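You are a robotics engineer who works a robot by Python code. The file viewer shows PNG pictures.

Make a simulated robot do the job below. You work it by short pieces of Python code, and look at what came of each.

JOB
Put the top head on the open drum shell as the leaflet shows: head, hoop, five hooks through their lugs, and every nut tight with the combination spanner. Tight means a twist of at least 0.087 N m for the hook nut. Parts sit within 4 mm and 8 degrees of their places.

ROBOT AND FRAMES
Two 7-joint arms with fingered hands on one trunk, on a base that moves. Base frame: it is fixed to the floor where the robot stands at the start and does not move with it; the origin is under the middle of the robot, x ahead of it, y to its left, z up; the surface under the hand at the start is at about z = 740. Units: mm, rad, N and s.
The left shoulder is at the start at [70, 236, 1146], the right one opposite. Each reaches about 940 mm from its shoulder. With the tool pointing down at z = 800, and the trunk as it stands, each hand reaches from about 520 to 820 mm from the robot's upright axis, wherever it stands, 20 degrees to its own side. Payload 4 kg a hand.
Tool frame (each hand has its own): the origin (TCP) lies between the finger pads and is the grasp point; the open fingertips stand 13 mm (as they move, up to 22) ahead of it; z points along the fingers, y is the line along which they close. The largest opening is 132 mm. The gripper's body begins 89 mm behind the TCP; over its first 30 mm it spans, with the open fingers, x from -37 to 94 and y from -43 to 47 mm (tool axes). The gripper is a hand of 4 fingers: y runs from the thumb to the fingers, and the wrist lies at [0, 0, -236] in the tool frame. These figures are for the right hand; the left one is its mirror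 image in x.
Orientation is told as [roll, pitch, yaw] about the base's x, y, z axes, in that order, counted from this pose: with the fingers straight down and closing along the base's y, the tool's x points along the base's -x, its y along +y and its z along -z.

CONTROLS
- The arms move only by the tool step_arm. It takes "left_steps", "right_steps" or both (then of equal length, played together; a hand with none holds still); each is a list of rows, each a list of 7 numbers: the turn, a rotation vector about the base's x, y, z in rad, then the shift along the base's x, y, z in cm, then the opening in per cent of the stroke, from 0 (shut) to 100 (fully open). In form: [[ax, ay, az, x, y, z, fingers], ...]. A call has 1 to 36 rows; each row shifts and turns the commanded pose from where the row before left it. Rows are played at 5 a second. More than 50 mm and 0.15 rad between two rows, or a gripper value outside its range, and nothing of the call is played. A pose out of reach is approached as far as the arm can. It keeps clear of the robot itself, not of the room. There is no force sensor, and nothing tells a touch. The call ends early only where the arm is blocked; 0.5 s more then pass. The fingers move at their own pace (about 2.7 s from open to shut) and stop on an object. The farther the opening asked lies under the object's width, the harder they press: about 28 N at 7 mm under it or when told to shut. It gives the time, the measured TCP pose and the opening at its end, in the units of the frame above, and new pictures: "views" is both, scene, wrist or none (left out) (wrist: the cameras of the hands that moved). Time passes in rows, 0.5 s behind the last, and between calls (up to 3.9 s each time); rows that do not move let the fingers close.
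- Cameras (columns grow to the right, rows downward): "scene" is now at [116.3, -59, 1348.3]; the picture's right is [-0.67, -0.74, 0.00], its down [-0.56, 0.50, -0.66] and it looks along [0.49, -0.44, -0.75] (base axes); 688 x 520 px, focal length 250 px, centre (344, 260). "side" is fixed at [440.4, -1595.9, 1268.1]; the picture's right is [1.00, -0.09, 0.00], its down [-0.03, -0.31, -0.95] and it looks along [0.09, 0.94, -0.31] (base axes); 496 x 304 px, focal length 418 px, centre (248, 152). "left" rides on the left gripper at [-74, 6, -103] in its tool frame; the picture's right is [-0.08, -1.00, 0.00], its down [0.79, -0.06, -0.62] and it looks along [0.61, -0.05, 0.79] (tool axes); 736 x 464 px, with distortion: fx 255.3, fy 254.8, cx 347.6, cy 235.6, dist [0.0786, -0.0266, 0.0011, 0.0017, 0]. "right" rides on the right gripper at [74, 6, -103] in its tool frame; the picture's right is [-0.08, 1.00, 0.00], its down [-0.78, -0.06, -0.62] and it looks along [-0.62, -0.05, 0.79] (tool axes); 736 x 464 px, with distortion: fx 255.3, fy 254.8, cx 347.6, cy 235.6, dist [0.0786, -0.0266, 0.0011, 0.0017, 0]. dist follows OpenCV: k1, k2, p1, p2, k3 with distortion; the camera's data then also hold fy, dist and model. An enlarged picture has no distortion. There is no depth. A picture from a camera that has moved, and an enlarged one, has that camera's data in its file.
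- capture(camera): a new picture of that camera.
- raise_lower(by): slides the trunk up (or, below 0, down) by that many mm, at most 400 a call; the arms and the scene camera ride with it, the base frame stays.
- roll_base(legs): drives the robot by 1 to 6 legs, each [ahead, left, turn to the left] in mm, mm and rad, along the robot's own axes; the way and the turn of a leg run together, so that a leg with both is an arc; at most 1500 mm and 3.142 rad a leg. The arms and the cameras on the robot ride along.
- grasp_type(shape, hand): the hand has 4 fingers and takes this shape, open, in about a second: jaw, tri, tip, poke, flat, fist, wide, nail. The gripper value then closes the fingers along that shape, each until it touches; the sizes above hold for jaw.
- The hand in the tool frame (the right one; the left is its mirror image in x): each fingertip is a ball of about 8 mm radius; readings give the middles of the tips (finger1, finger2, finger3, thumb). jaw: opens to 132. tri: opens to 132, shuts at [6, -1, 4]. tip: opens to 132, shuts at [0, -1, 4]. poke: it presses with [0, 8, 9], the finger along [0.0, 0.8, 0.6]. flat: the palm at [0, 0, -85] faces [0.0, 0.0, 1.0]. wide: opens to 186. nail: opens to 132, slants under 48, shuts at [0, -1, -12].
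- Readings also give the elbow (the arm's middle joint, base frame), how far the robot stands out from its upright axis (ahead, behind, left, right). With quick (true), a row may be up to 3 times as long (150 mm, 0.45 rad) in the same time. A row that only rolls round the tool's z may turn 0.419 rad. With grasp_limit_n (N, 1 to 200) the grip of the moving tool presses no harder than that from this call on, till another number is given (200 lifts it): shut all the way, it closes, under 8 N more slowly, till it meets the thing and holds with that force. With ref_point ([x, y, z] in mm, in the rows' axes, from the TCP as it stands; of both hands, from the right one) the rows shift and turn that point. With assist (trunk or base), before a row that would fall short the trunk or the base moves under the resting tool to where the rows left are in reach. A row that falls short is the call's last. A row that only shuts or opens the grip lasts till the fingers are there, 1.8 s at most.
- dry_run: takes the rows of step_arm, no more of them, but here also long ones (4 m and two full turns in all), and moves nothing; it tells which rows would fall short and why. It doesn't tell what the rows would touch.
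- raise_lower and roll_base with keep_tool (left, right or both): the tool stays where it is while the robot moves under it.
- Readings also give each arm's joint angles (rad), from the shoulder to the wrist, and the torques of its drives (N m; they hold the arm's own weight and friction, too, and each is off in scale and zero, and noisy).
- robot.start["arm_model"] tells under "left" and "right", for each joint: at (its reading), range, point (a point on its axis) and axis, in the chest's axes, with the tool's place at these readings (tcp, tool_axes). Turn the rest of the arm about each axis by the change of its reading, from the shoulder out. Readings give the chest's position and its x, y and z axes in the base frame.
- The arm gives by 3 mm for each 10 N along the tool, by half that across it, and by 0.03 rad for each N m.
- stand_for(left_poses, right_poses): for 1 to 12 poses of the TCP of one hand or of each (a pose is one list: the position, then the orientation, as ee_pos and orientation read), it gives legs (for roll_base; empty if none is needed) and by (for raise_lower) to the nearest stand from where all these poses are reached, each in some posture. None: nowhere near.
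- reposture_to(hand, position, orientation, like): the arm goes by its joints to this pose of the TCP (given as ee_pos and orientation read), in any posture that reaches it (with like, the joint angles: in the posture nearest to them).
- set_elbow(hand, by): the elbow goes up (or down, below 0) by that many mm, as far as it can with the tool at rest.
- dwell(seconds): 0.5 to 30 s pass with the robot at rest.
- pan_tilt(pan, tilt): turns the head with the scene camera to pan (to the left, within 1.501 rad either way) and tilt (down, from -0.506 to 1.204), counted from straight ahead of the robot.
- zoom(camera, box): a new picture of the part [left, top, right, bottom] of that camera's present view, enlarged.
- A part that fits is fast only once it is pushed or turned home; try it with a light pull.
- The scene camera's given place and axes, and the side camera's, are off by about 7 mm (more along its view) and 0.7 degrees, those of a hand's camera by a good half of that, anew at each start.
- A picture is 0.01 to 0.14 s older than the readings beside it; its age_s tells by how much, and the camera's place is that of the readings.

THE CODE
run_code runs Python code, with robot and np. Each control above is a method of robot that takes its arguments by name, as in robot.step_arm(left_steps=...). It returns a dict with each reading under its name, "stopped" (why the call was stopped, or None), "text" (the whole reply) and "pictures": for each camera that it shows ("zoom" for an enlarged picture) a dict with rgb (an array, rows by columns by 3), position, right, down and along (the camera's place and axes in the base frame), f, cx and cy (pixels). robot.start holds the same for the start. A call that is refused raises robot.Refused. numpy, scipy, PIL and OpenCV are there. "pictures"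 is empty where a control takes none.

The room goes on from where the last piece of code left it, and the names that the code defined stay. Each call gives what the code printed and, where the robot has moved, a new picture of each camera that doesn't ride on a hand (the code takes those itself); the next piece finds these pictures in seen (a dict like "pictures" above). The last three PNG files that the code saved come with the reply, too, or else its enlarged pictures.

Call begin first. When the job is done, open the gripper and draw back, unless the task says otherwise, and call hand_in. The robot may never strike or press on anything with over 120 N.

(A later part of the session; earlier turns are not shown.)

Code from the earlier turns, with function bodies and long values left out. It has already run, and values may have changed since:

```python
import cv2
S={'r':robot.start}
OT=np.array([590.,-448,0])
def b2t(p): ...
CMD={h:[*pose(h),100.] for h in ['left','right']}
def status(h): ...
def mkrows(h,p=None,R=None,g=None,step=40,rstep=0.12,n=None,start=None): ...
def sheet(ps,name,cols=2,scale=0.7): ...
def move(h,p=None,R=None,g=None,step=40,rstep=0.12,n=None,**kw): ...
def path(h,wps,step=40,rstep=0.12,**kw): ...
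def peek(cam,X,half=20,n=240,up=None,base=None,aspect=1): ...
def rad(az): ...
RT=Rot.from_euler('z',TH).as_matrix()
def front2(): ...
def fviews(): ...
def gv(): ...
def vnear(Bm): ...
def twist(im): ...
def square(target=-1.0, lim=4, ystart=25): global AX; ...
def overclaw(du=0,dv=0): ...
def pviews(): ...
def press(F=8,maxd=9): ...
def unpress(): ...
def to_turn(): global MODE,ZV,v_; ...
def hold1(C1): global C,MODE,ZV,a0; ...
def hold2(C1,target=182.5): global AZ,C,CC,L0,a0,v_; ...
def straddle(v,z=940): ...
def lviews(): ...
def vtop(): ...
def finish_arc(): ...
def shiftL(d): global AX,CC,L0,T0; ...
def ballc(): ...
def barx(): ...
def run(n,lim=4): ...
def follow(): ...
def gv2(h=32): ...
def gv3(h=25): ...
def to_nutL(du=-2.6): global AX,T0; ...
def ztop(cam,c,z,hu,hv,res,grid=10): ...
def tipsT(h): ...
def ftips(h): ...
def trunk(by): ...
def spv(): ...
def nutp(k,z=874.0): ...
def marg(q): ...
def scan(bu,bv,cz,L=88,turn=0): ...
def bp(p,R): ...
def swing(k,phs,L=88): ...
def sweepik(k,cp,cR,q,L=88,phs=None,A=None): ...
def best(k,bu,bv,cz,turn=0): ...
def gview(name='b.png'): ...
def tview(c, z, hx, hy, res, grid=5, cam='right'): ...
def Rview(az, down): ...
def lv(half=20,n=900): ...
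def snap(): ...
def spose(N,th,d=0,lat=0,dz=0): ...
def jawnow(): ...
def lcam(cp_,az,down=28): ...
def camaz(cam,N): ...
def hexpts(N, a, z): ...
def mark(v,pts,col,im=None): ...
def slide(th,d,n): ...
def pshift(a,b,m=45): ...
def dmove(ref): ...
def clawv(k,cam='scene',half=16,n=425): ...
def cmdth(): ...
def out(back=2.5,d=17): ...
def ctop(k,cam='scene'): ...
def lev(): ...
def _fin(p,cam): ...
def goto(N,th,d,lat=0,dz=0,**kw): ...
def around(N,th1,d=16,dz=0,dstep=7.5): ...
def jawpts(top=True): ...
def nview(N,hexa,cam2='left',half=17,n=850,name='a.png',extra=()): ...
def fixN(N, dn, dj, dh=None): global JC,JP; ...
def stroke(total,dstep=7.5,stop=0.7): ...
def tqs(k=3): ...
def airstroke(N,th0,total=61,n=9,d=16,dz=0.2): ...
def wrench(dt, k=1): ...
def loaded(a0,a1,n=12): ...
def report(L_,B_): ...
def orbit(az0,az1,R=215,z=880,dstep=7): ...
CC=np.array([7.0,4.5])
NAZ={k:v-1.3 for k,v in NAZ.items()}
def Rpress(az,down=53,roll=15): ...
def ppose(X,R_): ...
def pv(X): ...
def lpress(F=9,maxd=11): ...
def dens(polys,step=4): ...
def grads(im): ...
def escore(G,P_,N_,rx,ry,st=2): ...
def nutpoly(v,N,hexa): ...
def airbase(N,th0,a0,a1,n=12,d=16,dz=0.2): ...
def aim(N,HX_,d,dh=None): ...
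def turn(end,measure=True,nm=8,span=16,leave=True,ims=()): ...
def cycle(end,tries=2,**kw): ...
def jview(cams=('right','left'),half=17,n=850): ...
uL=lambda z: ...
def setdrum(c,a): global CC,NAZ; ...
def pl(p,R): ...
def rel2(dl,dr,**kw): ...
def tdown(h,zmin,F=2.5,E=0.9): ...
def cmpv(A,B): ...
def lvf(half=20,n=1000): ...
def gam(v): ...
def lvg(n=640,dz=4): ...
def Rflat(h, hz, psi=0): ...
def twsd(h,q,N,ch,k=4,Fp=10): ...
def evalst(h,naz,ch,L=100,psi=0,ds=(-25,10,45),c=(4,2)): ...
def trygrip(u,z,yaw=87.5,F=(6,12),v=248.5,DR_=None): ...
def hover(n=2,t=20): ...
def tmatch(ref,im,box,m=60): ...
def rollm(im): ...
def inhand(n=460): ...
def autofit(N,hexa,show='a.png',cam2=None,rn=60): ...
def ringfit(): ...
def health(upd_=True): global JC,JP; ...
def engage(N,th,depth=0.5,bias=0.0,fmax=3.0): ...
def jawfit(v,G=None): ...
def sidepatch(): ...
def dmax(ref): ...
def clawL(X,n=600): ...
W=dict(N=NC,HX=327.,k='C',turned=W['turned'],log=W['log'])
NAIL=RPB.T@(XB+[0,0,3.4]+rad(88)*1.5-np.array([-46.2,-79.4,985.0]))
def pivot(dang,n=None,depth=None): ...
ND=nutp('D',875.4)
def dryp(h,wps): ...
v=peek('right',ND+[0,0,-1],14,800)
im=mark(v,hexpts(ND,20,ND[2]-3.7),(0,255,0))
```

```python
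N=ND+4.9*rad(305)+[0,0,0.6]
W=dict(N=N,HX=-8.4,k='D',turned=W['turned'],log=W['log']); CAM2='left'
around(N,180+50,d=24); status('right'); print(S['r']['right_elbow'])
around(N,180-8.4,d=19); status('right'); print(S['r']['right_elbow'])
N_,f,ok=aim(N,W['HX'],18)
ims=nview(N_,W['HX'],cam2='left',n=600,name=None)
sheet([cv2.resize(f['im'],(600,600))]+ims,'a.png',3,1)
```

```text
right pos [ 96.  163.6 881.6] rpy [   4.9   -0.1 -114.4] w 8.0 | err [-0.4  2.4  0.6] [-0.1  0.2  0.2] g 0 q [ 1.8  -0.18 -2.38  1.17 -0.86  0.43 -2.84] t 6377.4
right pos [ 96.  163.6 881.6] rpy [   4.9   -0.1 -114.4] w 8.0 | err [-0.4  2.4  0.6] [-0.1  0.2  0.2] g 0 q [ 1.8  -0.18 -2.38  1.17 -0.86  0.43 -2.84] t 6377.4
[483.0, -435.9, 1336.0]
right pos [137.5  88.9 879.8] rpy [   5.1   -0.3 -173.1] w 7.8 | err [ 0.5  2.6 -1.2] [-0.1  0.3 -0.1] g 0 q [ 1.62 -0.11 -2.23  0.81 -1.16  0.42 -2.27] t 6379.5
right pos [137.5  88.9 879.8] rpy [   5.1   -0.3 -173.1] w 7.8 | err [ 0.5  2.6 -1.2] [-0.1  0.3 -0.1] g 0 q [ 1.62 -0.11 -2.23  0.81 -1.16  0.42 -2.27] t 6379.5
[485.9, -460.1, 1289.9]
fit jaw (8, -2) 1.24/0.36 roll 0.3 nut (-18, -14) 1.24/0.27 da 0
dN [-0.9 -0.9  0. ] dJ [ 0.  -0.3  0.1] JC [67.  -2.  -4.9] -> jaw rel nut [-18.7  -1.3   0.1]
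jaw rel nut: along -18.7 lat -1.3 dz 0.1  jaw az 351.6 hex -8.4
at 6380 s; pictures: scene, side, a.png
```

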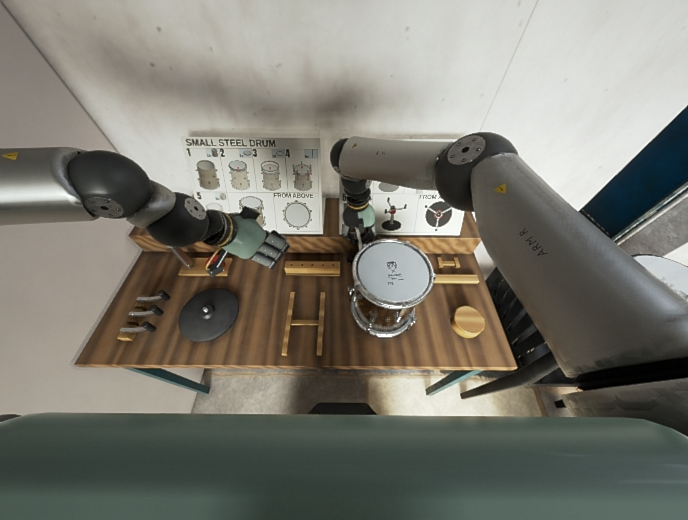

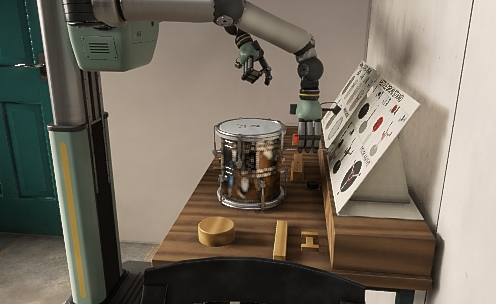

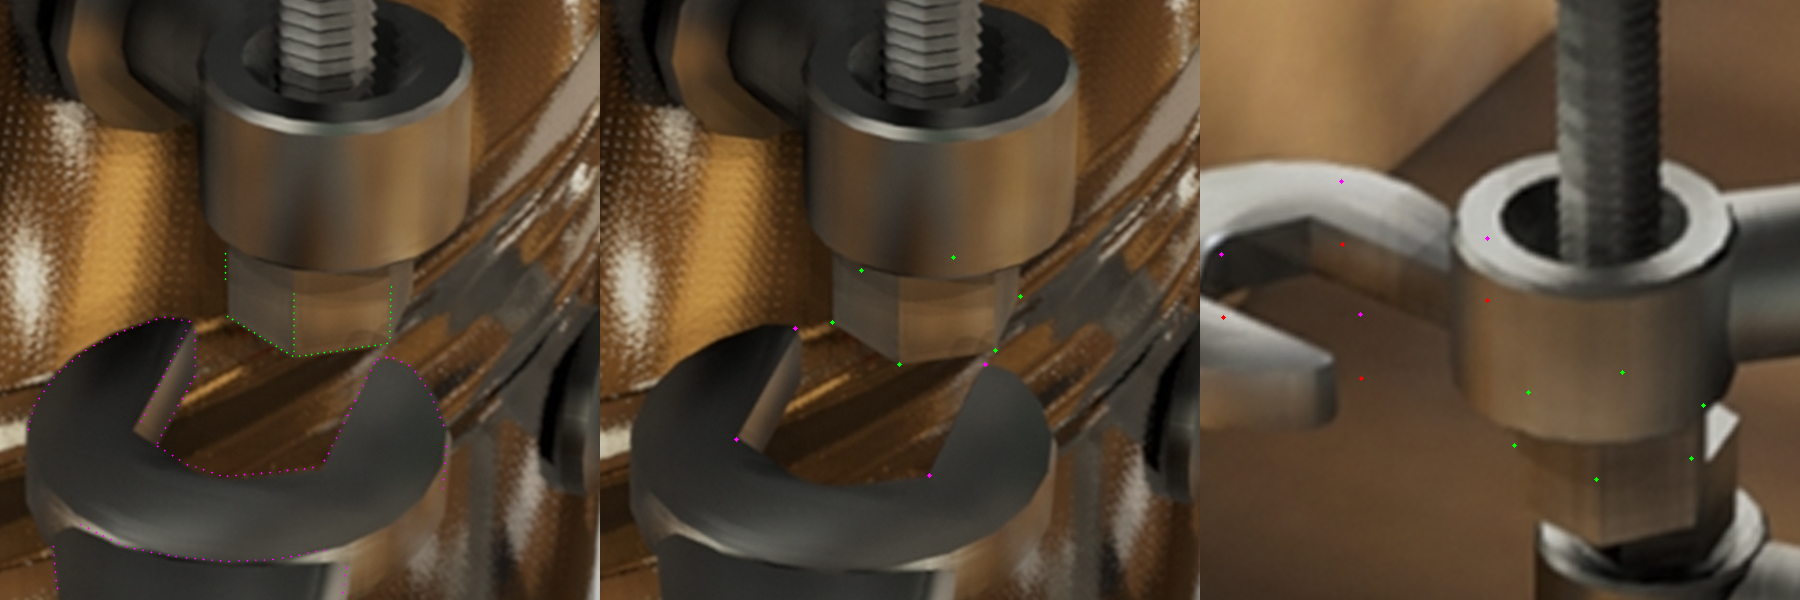

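```python
N_,f,ok=aim(N_,W['HX'],17,dh=-1.2); W['N']=N_; print(N_)
RPDD=Rpress(15); X=np.r_[CC,964.4]+rad(NAZ['D'])*99; print(X, N_[:2]-7.3*rad(43.2)[:2])
pT=X+[0,0,9]-RPDD@NAIL
move('left',[-40,170,1050],Rpress(-5)); move('left',pT-45*RPDD[:,2],RPDD)
print(RT.T@(np.array(S['r']['right_elbow'])-OT) if 'OT' in globals() else '')
sheet([peek('side',X+[0,0,60],140,700),peek('scene',X+[0,0,60],140,700)],'a.png',2,1)
```

```text
fit jaw (-2, 2) 1.22/0.35 roll 0.2 nut (-6, -8) 1.25/0.25 da 0
dN [-2.3 -0.5 -1.3] dJ [-0.   0.1 -0.1] JC [67.  -1.9 -5. ] -> jaw rel nut [-19.2  -0.8   1.2]
[ 48.378  81.154 874.704]
[ 43.426  81.57  964.4  ] [43.056 76.157]
left pos [ -41.7  169.2 1050. ] rpy [-11.1  35.4 156.4] w 0.0 | err [-1.7 -0.8  0. ] [ 0.1  0.1 -0. ] g 100 q [ 2.15  0.14 -1.98  2.34 -1.25 -0.37  1.81] t 6382.9
Traceback (most recent call last):
  File "code652", line 4, in <module>
    move('left',[-40,170,1050],Rpress(-5)); move('left',pT-45*RPDD[:,2],RPDD)
                                            ~~~~^^^^^^^^^^^^^^^^^^^^^^^^^^^^^
  File "code15", line 26, in move
    return play({h:rows},{h:new},**kw)
  File "code15", line 13, in play
    raise Trouble('dry: '+d['text'][:500])
Trouble: dry: left hand would fall short: row 3 (row 3: the arm would meet the other arm; short by 24.0 mm and 0.07 rad; the last pose is in reach with the trunk moved by 50.0 mm; with assist the robot looks for a place from which the rows are in reach)
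left fingertips at the last pose, as now bent (base frame): [[580.0, -385.0, 1037.0], [598.0, -391.0, 1051.0], [616.0, -396.0, 1064.0], [622.0, -379.0, 1023.0]]
at 6383 s; pictures: scene, side, 12618_zoom.png
```

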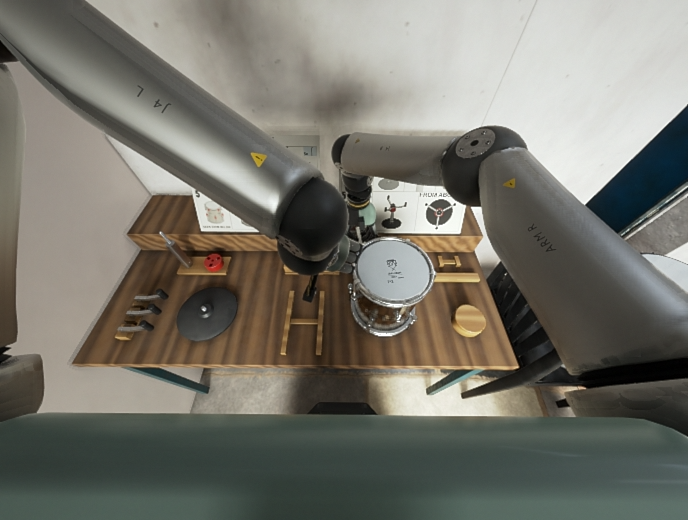

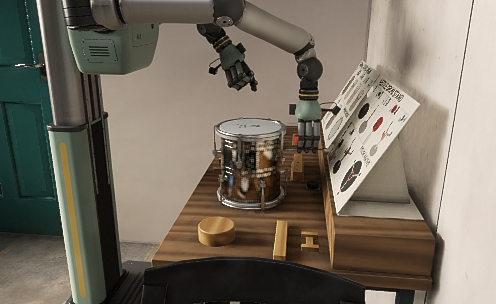

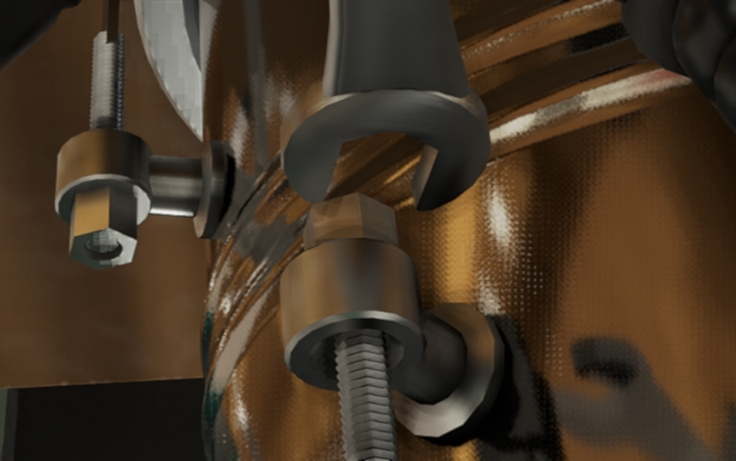

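```python
for dn in (53,45,38):
  for az in (10,0,-10,-20,-30,-45,-60):
    R_=Rpress(az,dn); p_=X-R_@NAIL
    print(dn,az,dryp('left',[(p_-45*R_[:,2]+[0,0,9],R_),(p_,R_)])[:170])
```

```text
53 10 left hand would fall short: row 3 (row 3: the arm would meet the other arm; short by 13.0 mm and 0.035 rad; another posture of the arm reaches the last pose; with assist 
53 0 every row is in reach
53 -10 every row is in reach
53 -20 every row is in reach
53 -30 every row is in reach
53 -45 every row is in reach
53 -60 every row is in reach
45 10 left hand would fall short: row 3 (row 3: the arm would meet the other arm; short by 15.0 mm and 0.035 rad; another posture of the arm reaches the last pose; with assist 
45 0 every row is in reach
45 -10 every row is in reach
45 -20 every row is in reach
45 -30 every row is in reach
45 -45 every row is in reach
45 -60 every row is in reach
38 10 left hand would fall short: row 3 (row 3: the arm would meet the robot's body; short by 12.0 mm and 0.035 rad; another posture of the arm reaches the last pose; with assi
38 0 every row is in reach
38 -10 every row is in reach
38 -20 every row is in reach
38 -30 every row is in reach
38 -45 every row is in reach
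38 -60 every row is in reach
at 6383 s; pictures: scene, side
```

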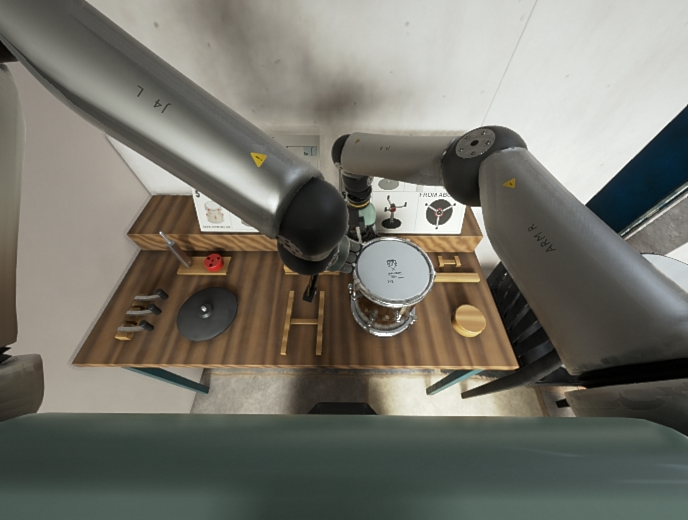

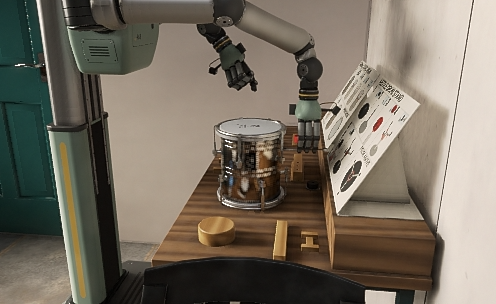

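```python
RPDD=Rpress(-6); X=np.r_[43.2,79.0,964.4]
pT=X+[0,0,9]-RPDD@NAIL
move('left',pT-45*RPDD[:,2],RPDD)
print(b2t(S['r']['right_elbow']),b2t(S['r']['left_elbow']))
move('left',pT-15*RPDD[:,2],RPDD,n=4)
sheet([peek('side',X+[0,0,50],100,700),peek('scene',X+[0,0,30],100,700),peek('left',X+[0,0,10],60,700),peek('right',X+[0,0,10],60,700)],'a.png',2,1)
```

```text
left pos [  12.6   83.2 1025.1] rpy [-11.1  35.2 155.6] w 0.0 | err [-0.8  1.6 -1.4] [0.1 0.3 0.2] g 100 q [ 2.04 -0.04 -2.    1.98 -1.19 -0.34  1.64] t 6384.6
[ -97.18   -41.676 1290.5  ] [-127.87   332.016 1432.8  ]
left pos [  31.4   80.6 1002.5] rpy [-11.2  35.2 155.6] w 0.0 | err [ 0.1  0.9 -0.1] [0.2 0.2 0.3] g 100 q [ 2.   -0.05 -2.05  1.91 -1.13 -0.37  1.57] t 6385.8
at 6386 s; pictures: scene, side, a.png
```

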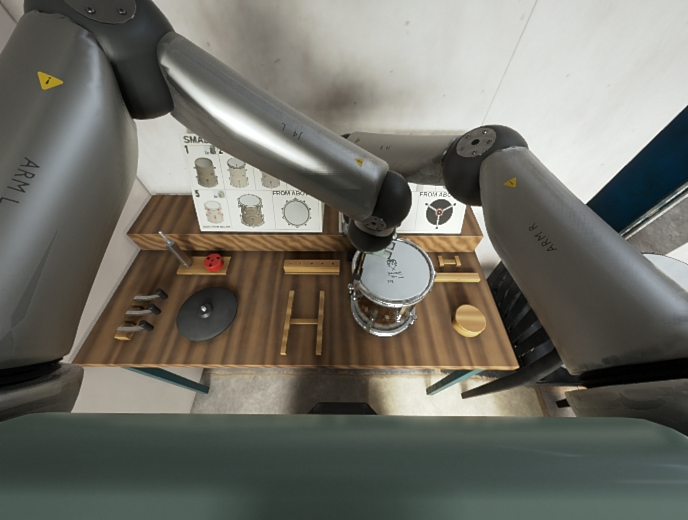

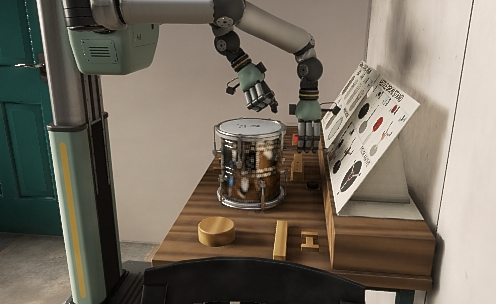

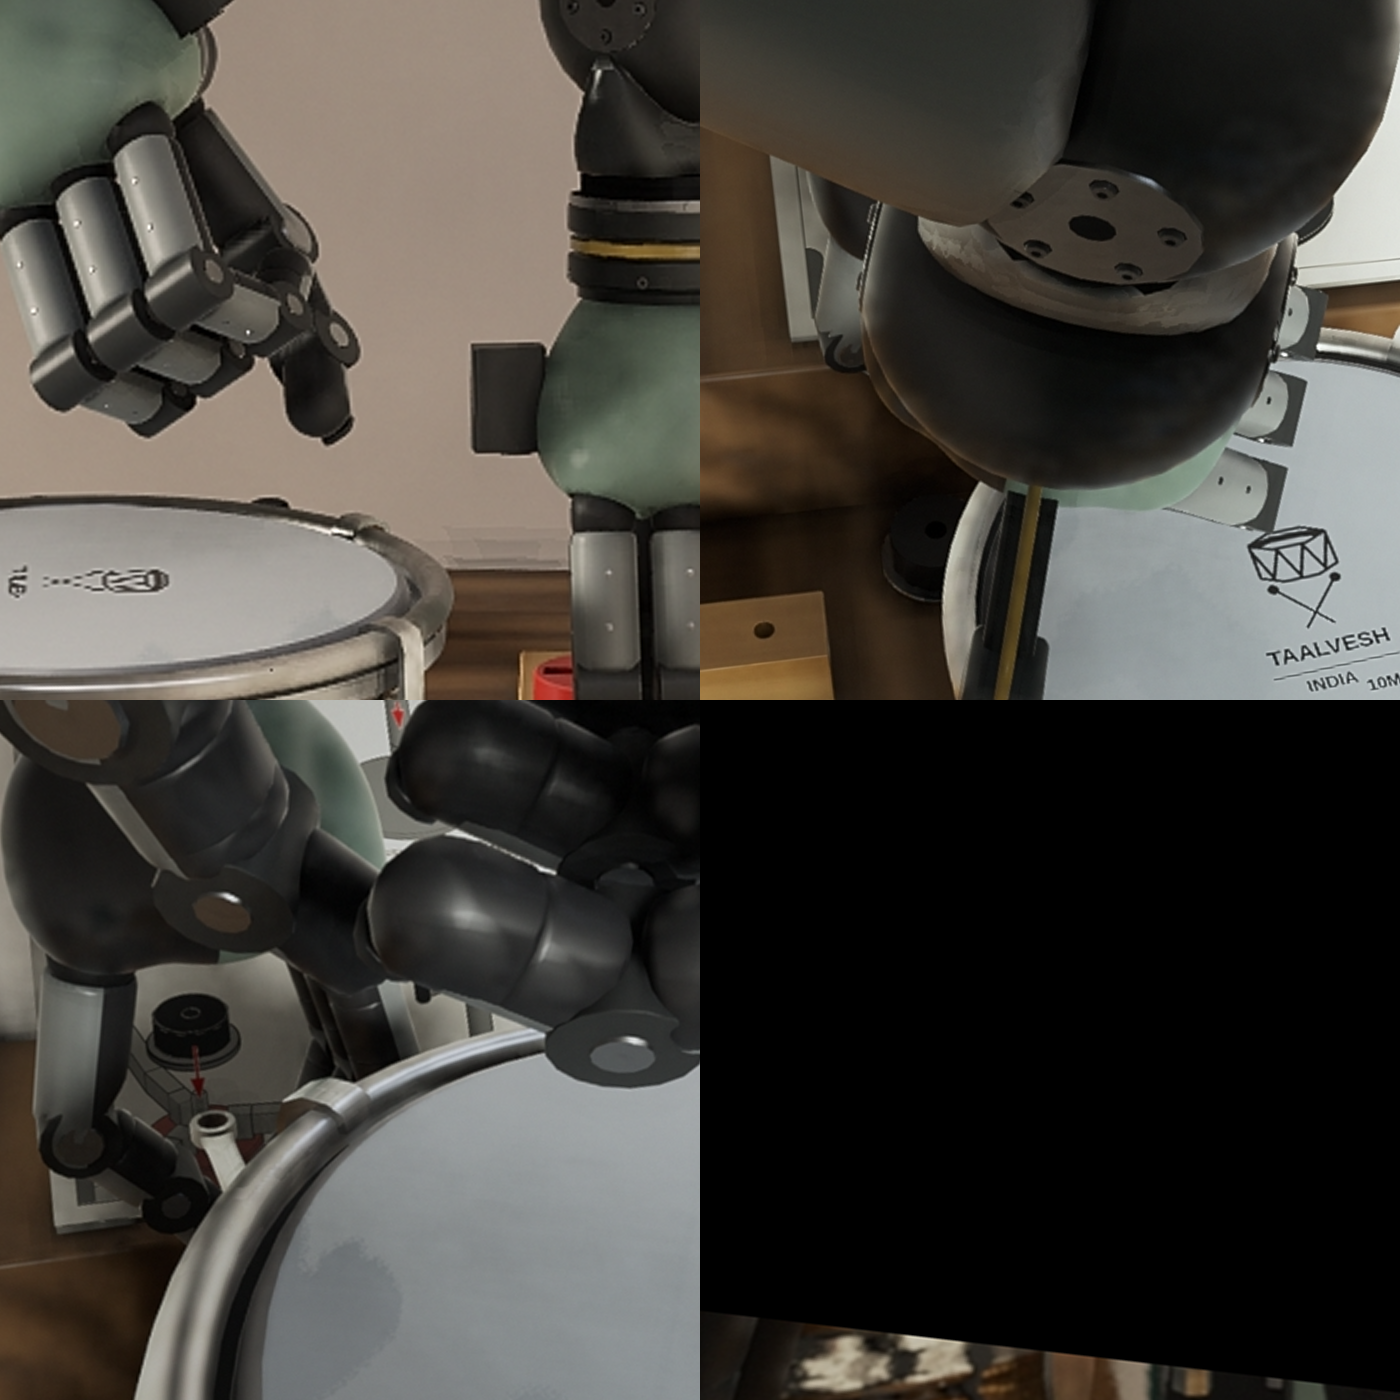

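```python
move('left',pT,RPDD,n=4)
for hx in (-8,10,20,30,40,53):
    print(hx,dryp('right',[spose(W['N'],180-8.4,0,0,0),spose(W['N'],180+hx,0,0,0)])[:200])
around(W['N'],180+30,d=19)
sheet([peek('side',X+[0,0,30],60,700),peek('left',X+[0,0,15],50,700),peek('side',X+[0,0,6],18,700),peek('left',X+[0,0,4],18,700)],'a.png',2,1)
```

```text
left pos [ 40.   79.3 990.3] rpy [-11.1  35.2 155.6] w 0.0 | err [-0.3  0.6 -0.3] [0.1 0.3 0.2] g 100 q [ 1.97 -0.06 -2.07  1.87 -1.11 -0.39  1.54] t 6387.1
-8 every row is in reach
10 every row is in reach
20 every row is in reach
30 every row is in reach
40 every row is in reach
53 every row is in reach
right pos [112.8 139.8 878.8] rpy [   4.7   -0.5 -134.4] w 7.4 | err [-0.4  2.8 -0.9] [-0.1  0.5  0.2] g 0 q [ 1.72 -0.14 -2.29  1.04 -1.01  0.41 -2.67] t 6389.4
at 6389 s; pictures: scene, side, a.png
```

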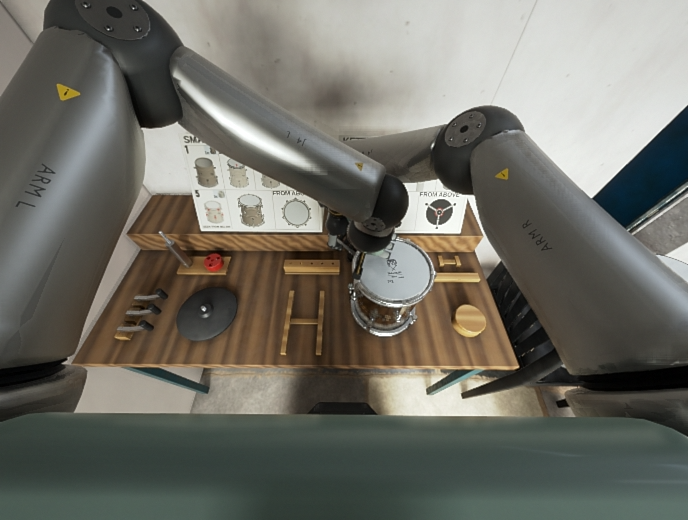

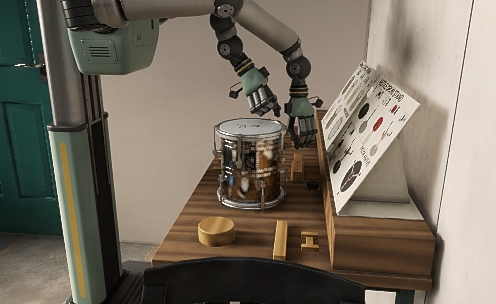

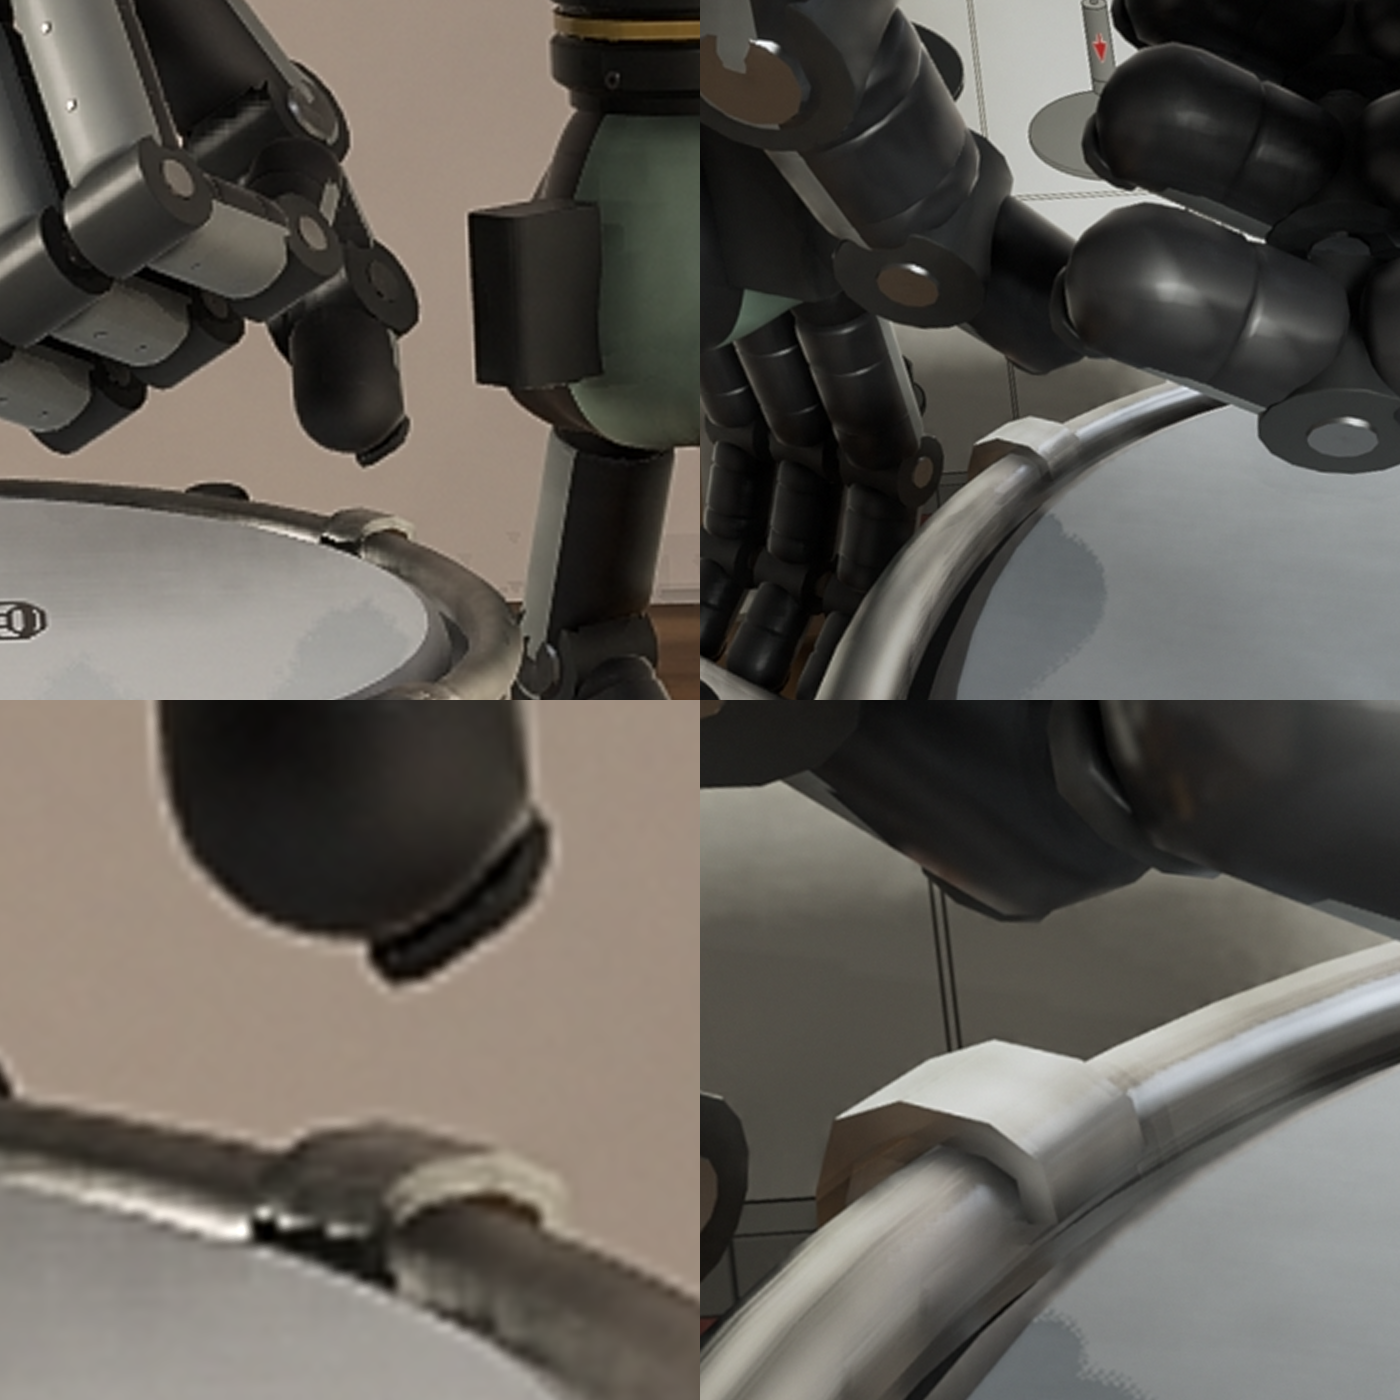

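```python
move('left',pT+[-45,0,12],RPDD,n=4)
around(W['N'],180-8.4,d=17)
XD=np.r_[43.2,80.5,962.5]
c0=clawL(XD)
N_,f,ok=aim(W['N'],W['HX'],14); W['N']=N_
ims=nview(N_,W['HX'],cam2='left',n=600,name=None)
sheet([cv2.resize(f['im'],(600,600)),c0,ims[1],peek('side',XD,14,600)],'a.png',2,1)
```

```text
left pos [  -5.8   80.6 1002. ] rpy [-11.1  35.2 155.6] w 0.0 | err [-1.1  1.9 -0.6] [0.1 0.3 0.2] g 100 q [ 2.01 -0.08 -2.02  2.   -1.2  -0.39  1.71] t 6390.7
right pos [131.5  87.2 879.3] rpy [   4.6   -0.2 -173.1] w 7.4 | err [-0.4  2.3 -0.4] [ 0.3  0.2 -0.1] g 0 q [ 1.65 -0.07 -2.2   0.89 -1.16  0.4  -2.24] t 6392.3
fit jaw (-4, 12) 1.20/0.34 roll -0.2 nut (20, -18) 1.09/0.25 da 0
dN [-1.3  0.6  0. ] dJ [ 0.   0.2 -0.6] JC [67.  -1.8 -5.6] -> jaw rel nut [-15.5   0.6  -0.6]
jaw rel nut: along -15.5 lat 0.6 dz -0.6  jaw az 351.6 hex -8.4
at 6393 s; pictures: scene, side, a.png
```

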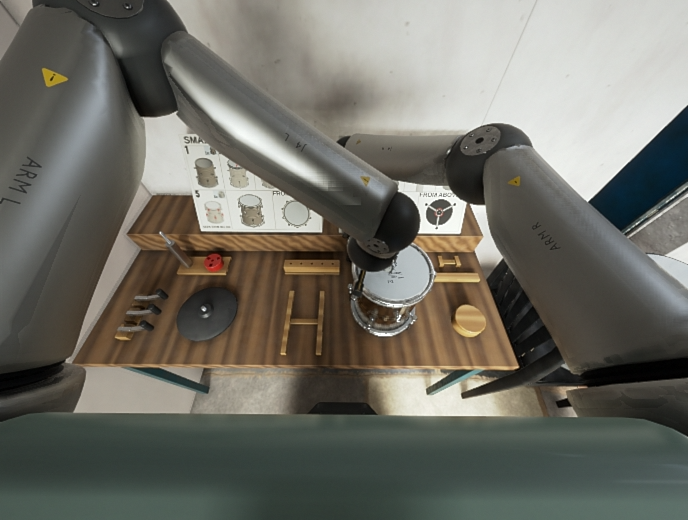

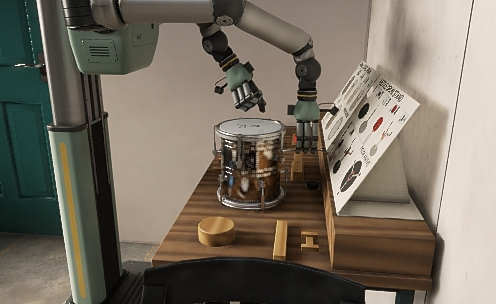

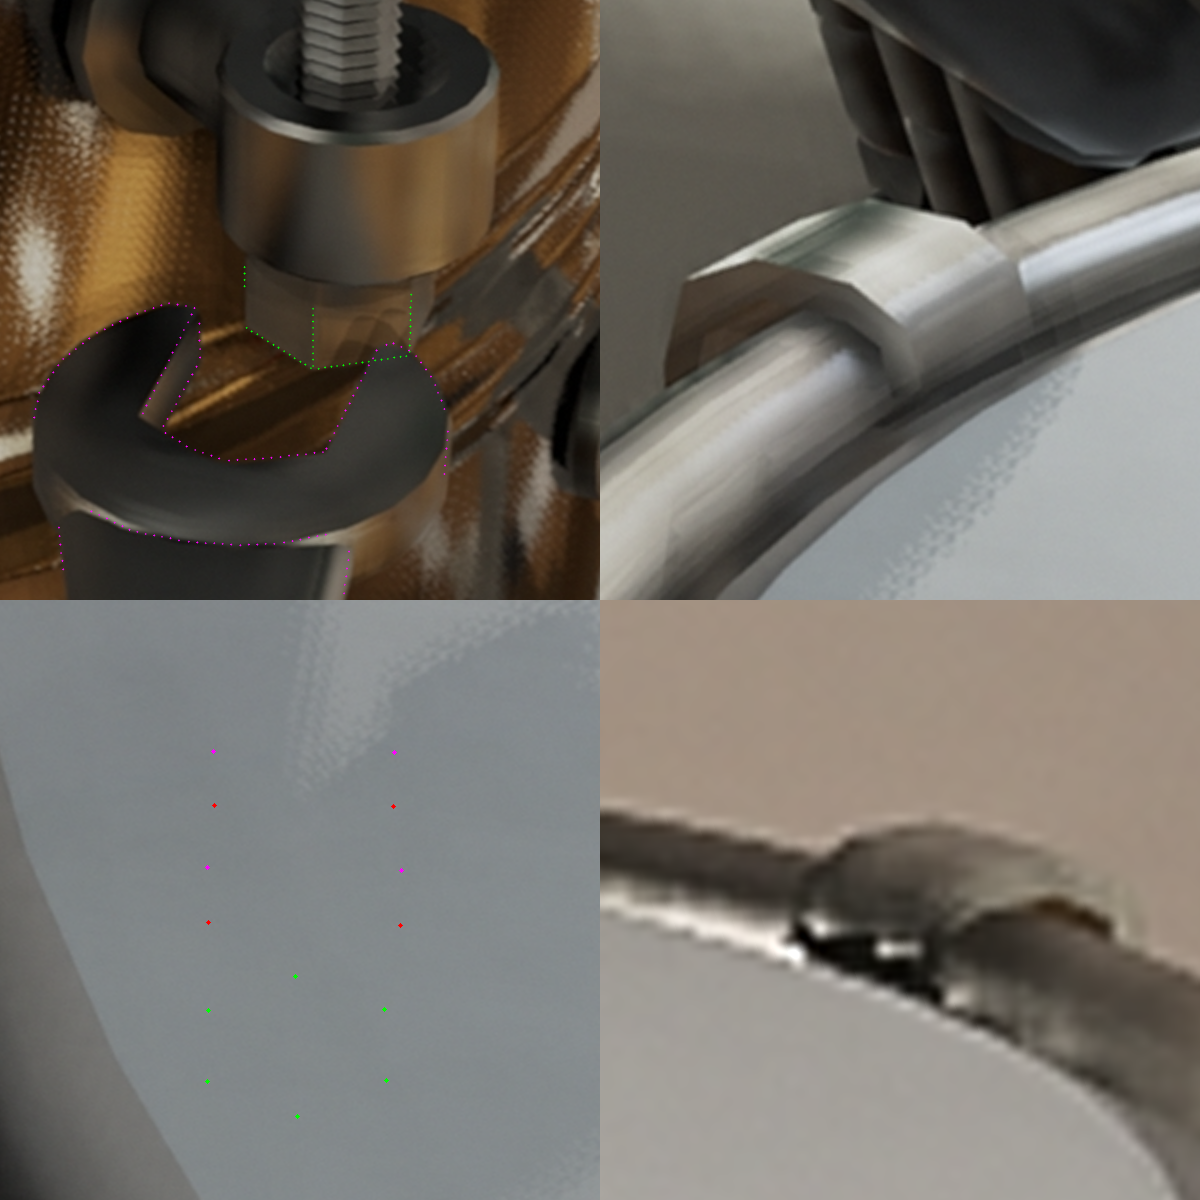

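```python
move('left',[-30,150,1030],Rpress(-20)); move('left',[-5,250,1030],Rpress(-40))
N_,f,ok=aim(W['N'],W['HX'],13); W['N']=N_
ims=nview(N_,W['HX'],cam2='left',n=600,name=None)
c0=peek('left',XD+[2,2,-12],22,600)['rgb']; s0=ctop('D')
sheet([cv2.resize(f['im'],(600,600)),c0,ims[1],cv2.resize(s0,(600,600))],'a.png',2,1)
```

```text
left pos [ -29.8  151.  1028.3] rpy [-11.1  35.3 141.3] w 0.0 | err [ 0.2  1.  -1.7] [ 0.2  0.2 -0.1] g 100 q [ 2.09  0.26 -2.06  2.32 -1.03 -0.5   1.37] t 6394.1
left pos [  -8.7  250.6 1030.8] rpy [-11.2  35.7 121.3] w 0.0 | err [-3.7  0.6  0.8] [-0.1 -0.2 -0.1] g 100 q [ 2.04  0.9  -2.14  2.34 -0.72 -0.32  0.34] t 6395.2
fit jaw (0, 0) 1.23/0.34 roll 0.3 nut (-38, -2) 1.35/0.24 da 0
dN [ 0.1 -1.6  0. ] dJ [-0.  0.  0.] JC [67.  -1.8 -5.6] -> jaw rel nut [-12.7  -1.5   0. ]
jaw rel nut: along -12.7 lat -1.5 dz 0.0  jaw az 351.6 hex -8.4
at 6396 s; pictures: scene, side, a.png
```

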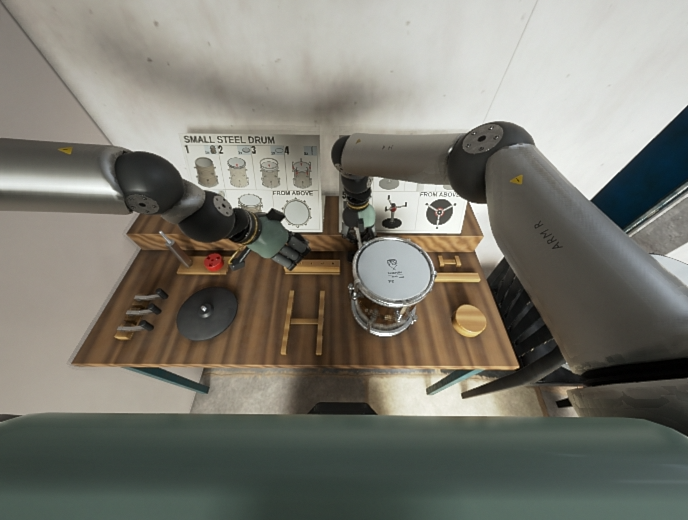

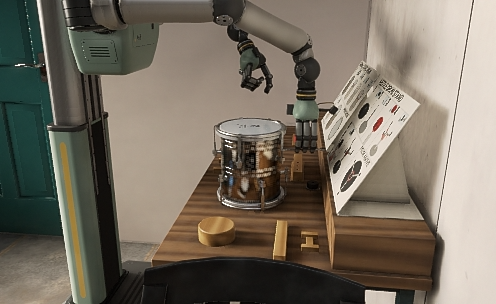

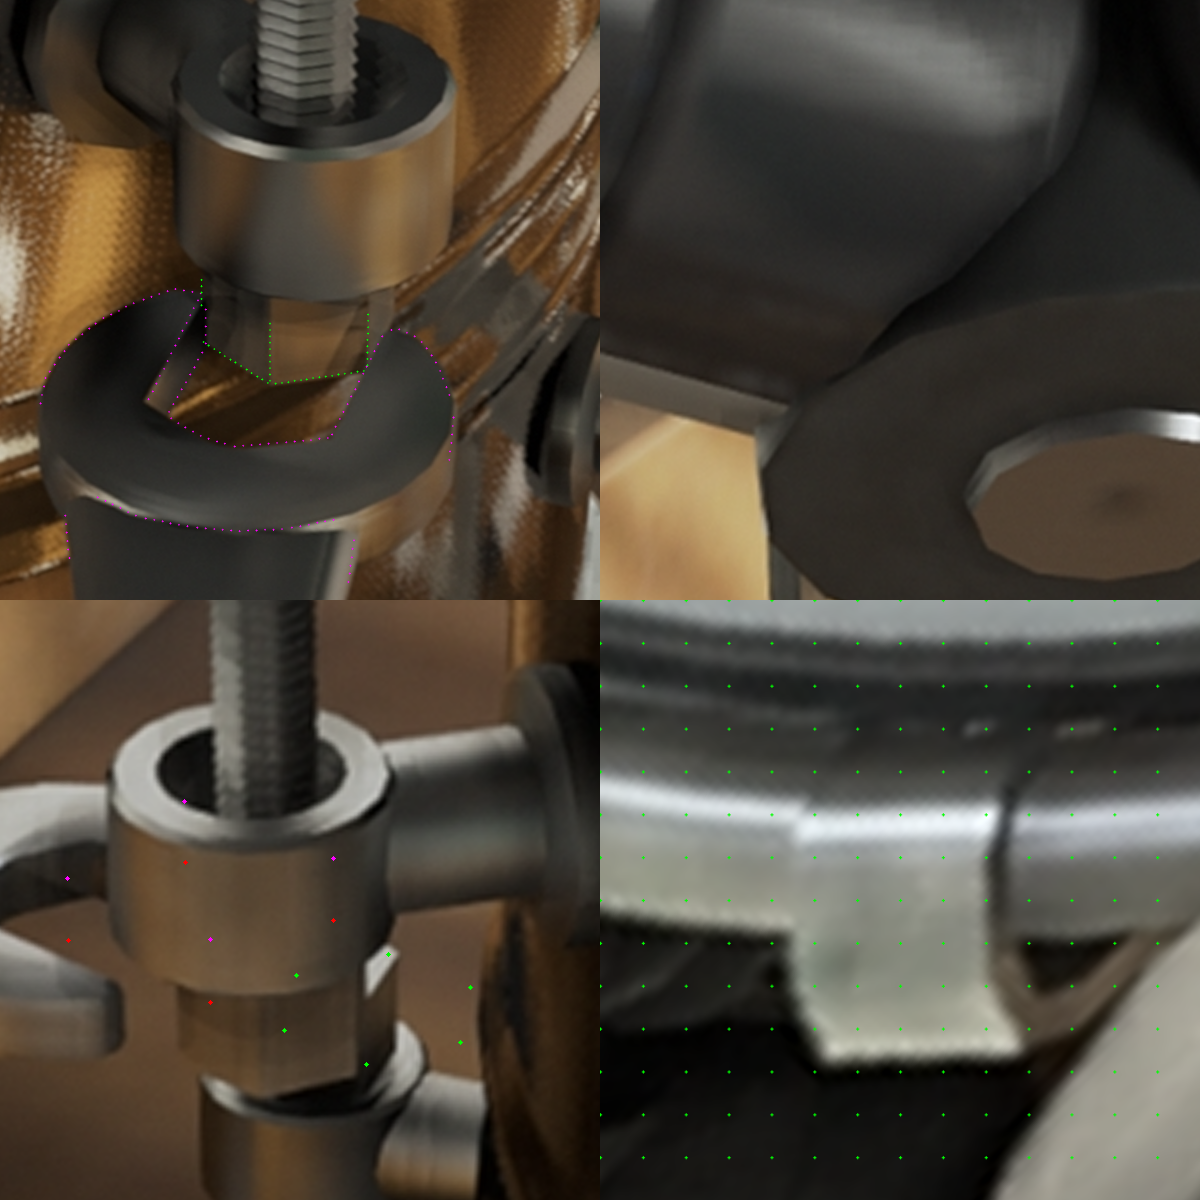

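```python
N_,f,ok=aim(W['N'],W['HX'],14,dh=0.7); W['N']=N_
SINK=2.0
cycle(51.5,measure=False)
health(); print(W['HX'])
sheet([s0,ctop('D')],'a.png',2,1)
```

```text
fit jaw (0, 0) 1.25/0.36 roll 0.3 nut (-10, 10) 1.11/0.27 da 0
dN [ 1.7 -0.2  0.7] dJ [ 0. -0.  0.] JC [67.  -1.8 -5.6] -> jaw rel nut [-12.3   0.1  -0.7]
fit jaw (0, 0) 1.27/0.35 roll 0.2 nut (14, 8) 1.05/0.25 da 0
dN [0.5 0.6 0. ] dJ [-0.  0.  0.] JC [67.  -1.8 -5.6] -> jaw rel nut [-13.6   0.7   0. ]
fit jaw (0, 0) 1.25/0.35 roll 0.0 nut (16, -4) 1.05/0.24 da 0
dN [-0.4  0.6  0. ] dJ [-0.  0.  0.] JC [67.  -1.8 -5.6] -> jaw rel nut [-13.4   0.5   0. ]
sight 19.0 halfway: push 0.1 side -0.2 drum 0.0
in: push 0.3 side -0.0 drum 0.0
drum (0.0,0.0|1.00) (0.0,0.0|1.00) (0.0,0.0|0.99)
jaw rel nut: along 0.2 lat 1.3 dz -2.0  jaw az 51.5 hex 49.5
{'E': 196, 'A': 206.5, 'B': 180.0, 'C': 149.5, 'D': 58.4}
right pos [129.5  86.6 879.5] rpy [   5.    -0.4 -174.7] w 0.0 | err [ 0.   3.2 -1.5] [-0.   0.4 -0.1] g 0 q [ 1.65 -0.06 -2.19  0.91 -1.17  0.39 -2.21] t 6411.2
GRIP slip -0.3 (r 134 s 0.44) JC [67.  -1.8 -5.6] roll 3.2 (s 0.15) w 0.0
-10.0
at 6411 s; pictures: scene, side, b.png, a.png
```

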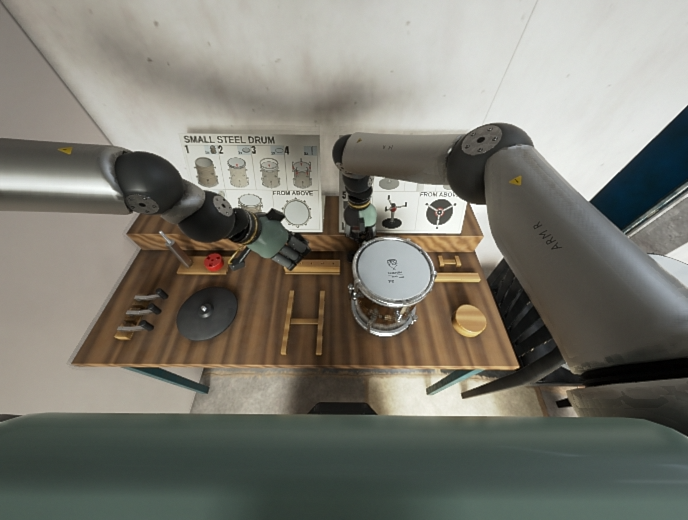

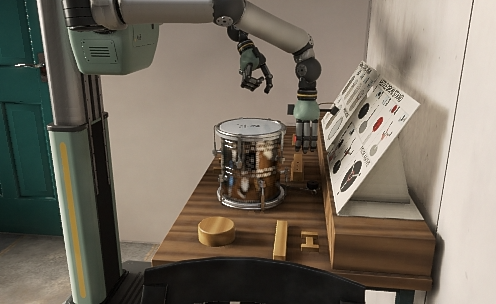

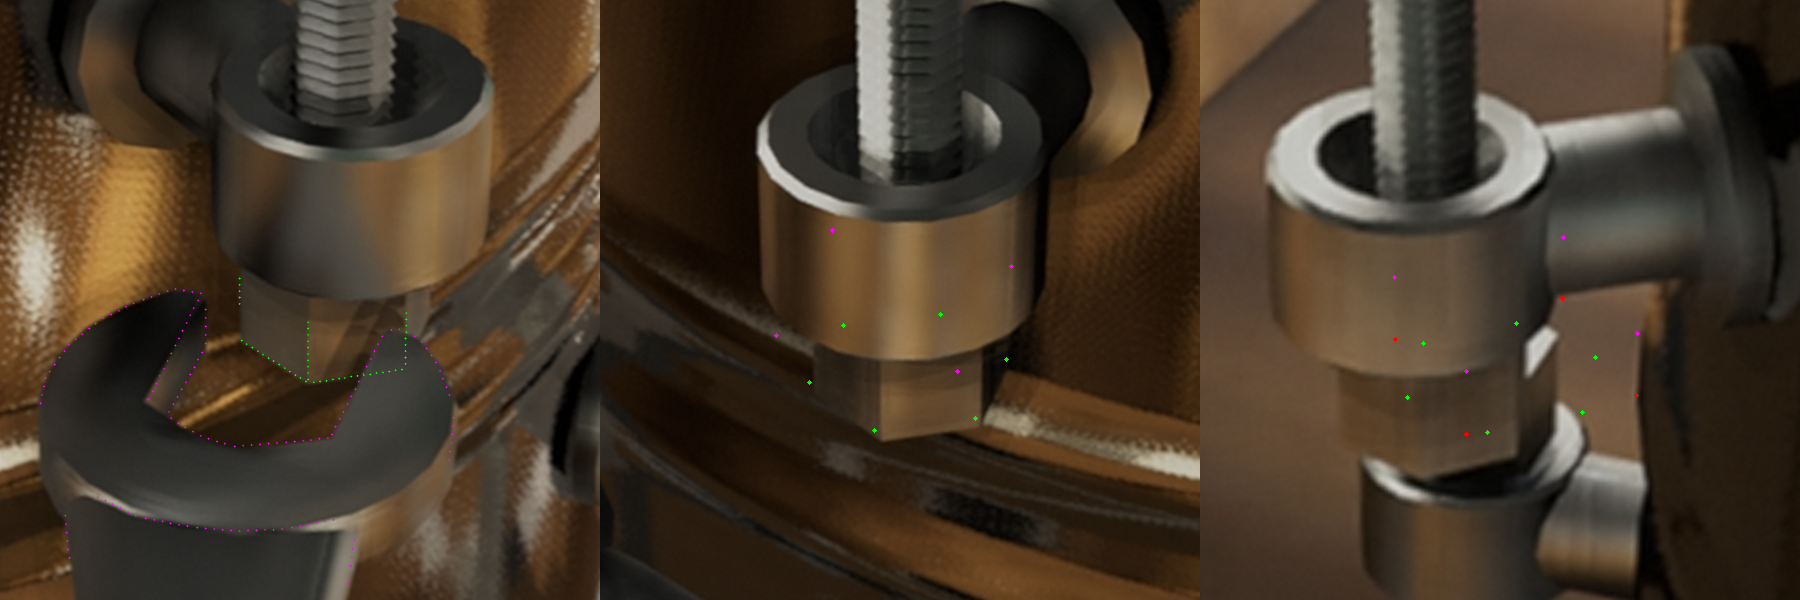

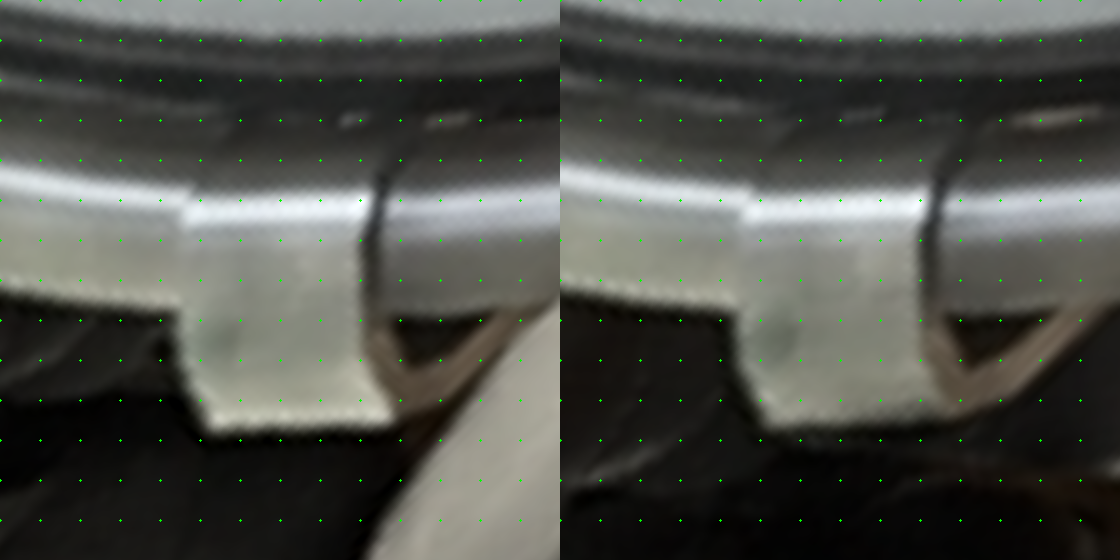

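```python
W['turned']['D']=0
sheet([peek('side',[100,110,770],130,800),peek('left',[90,130,750],130,800),peek('right',[80,110,745],130,800),peek('scene',[90,130,750],130,800)],'a.png',2,1)
```

```text
at 6411 s; pictures: a.png
```

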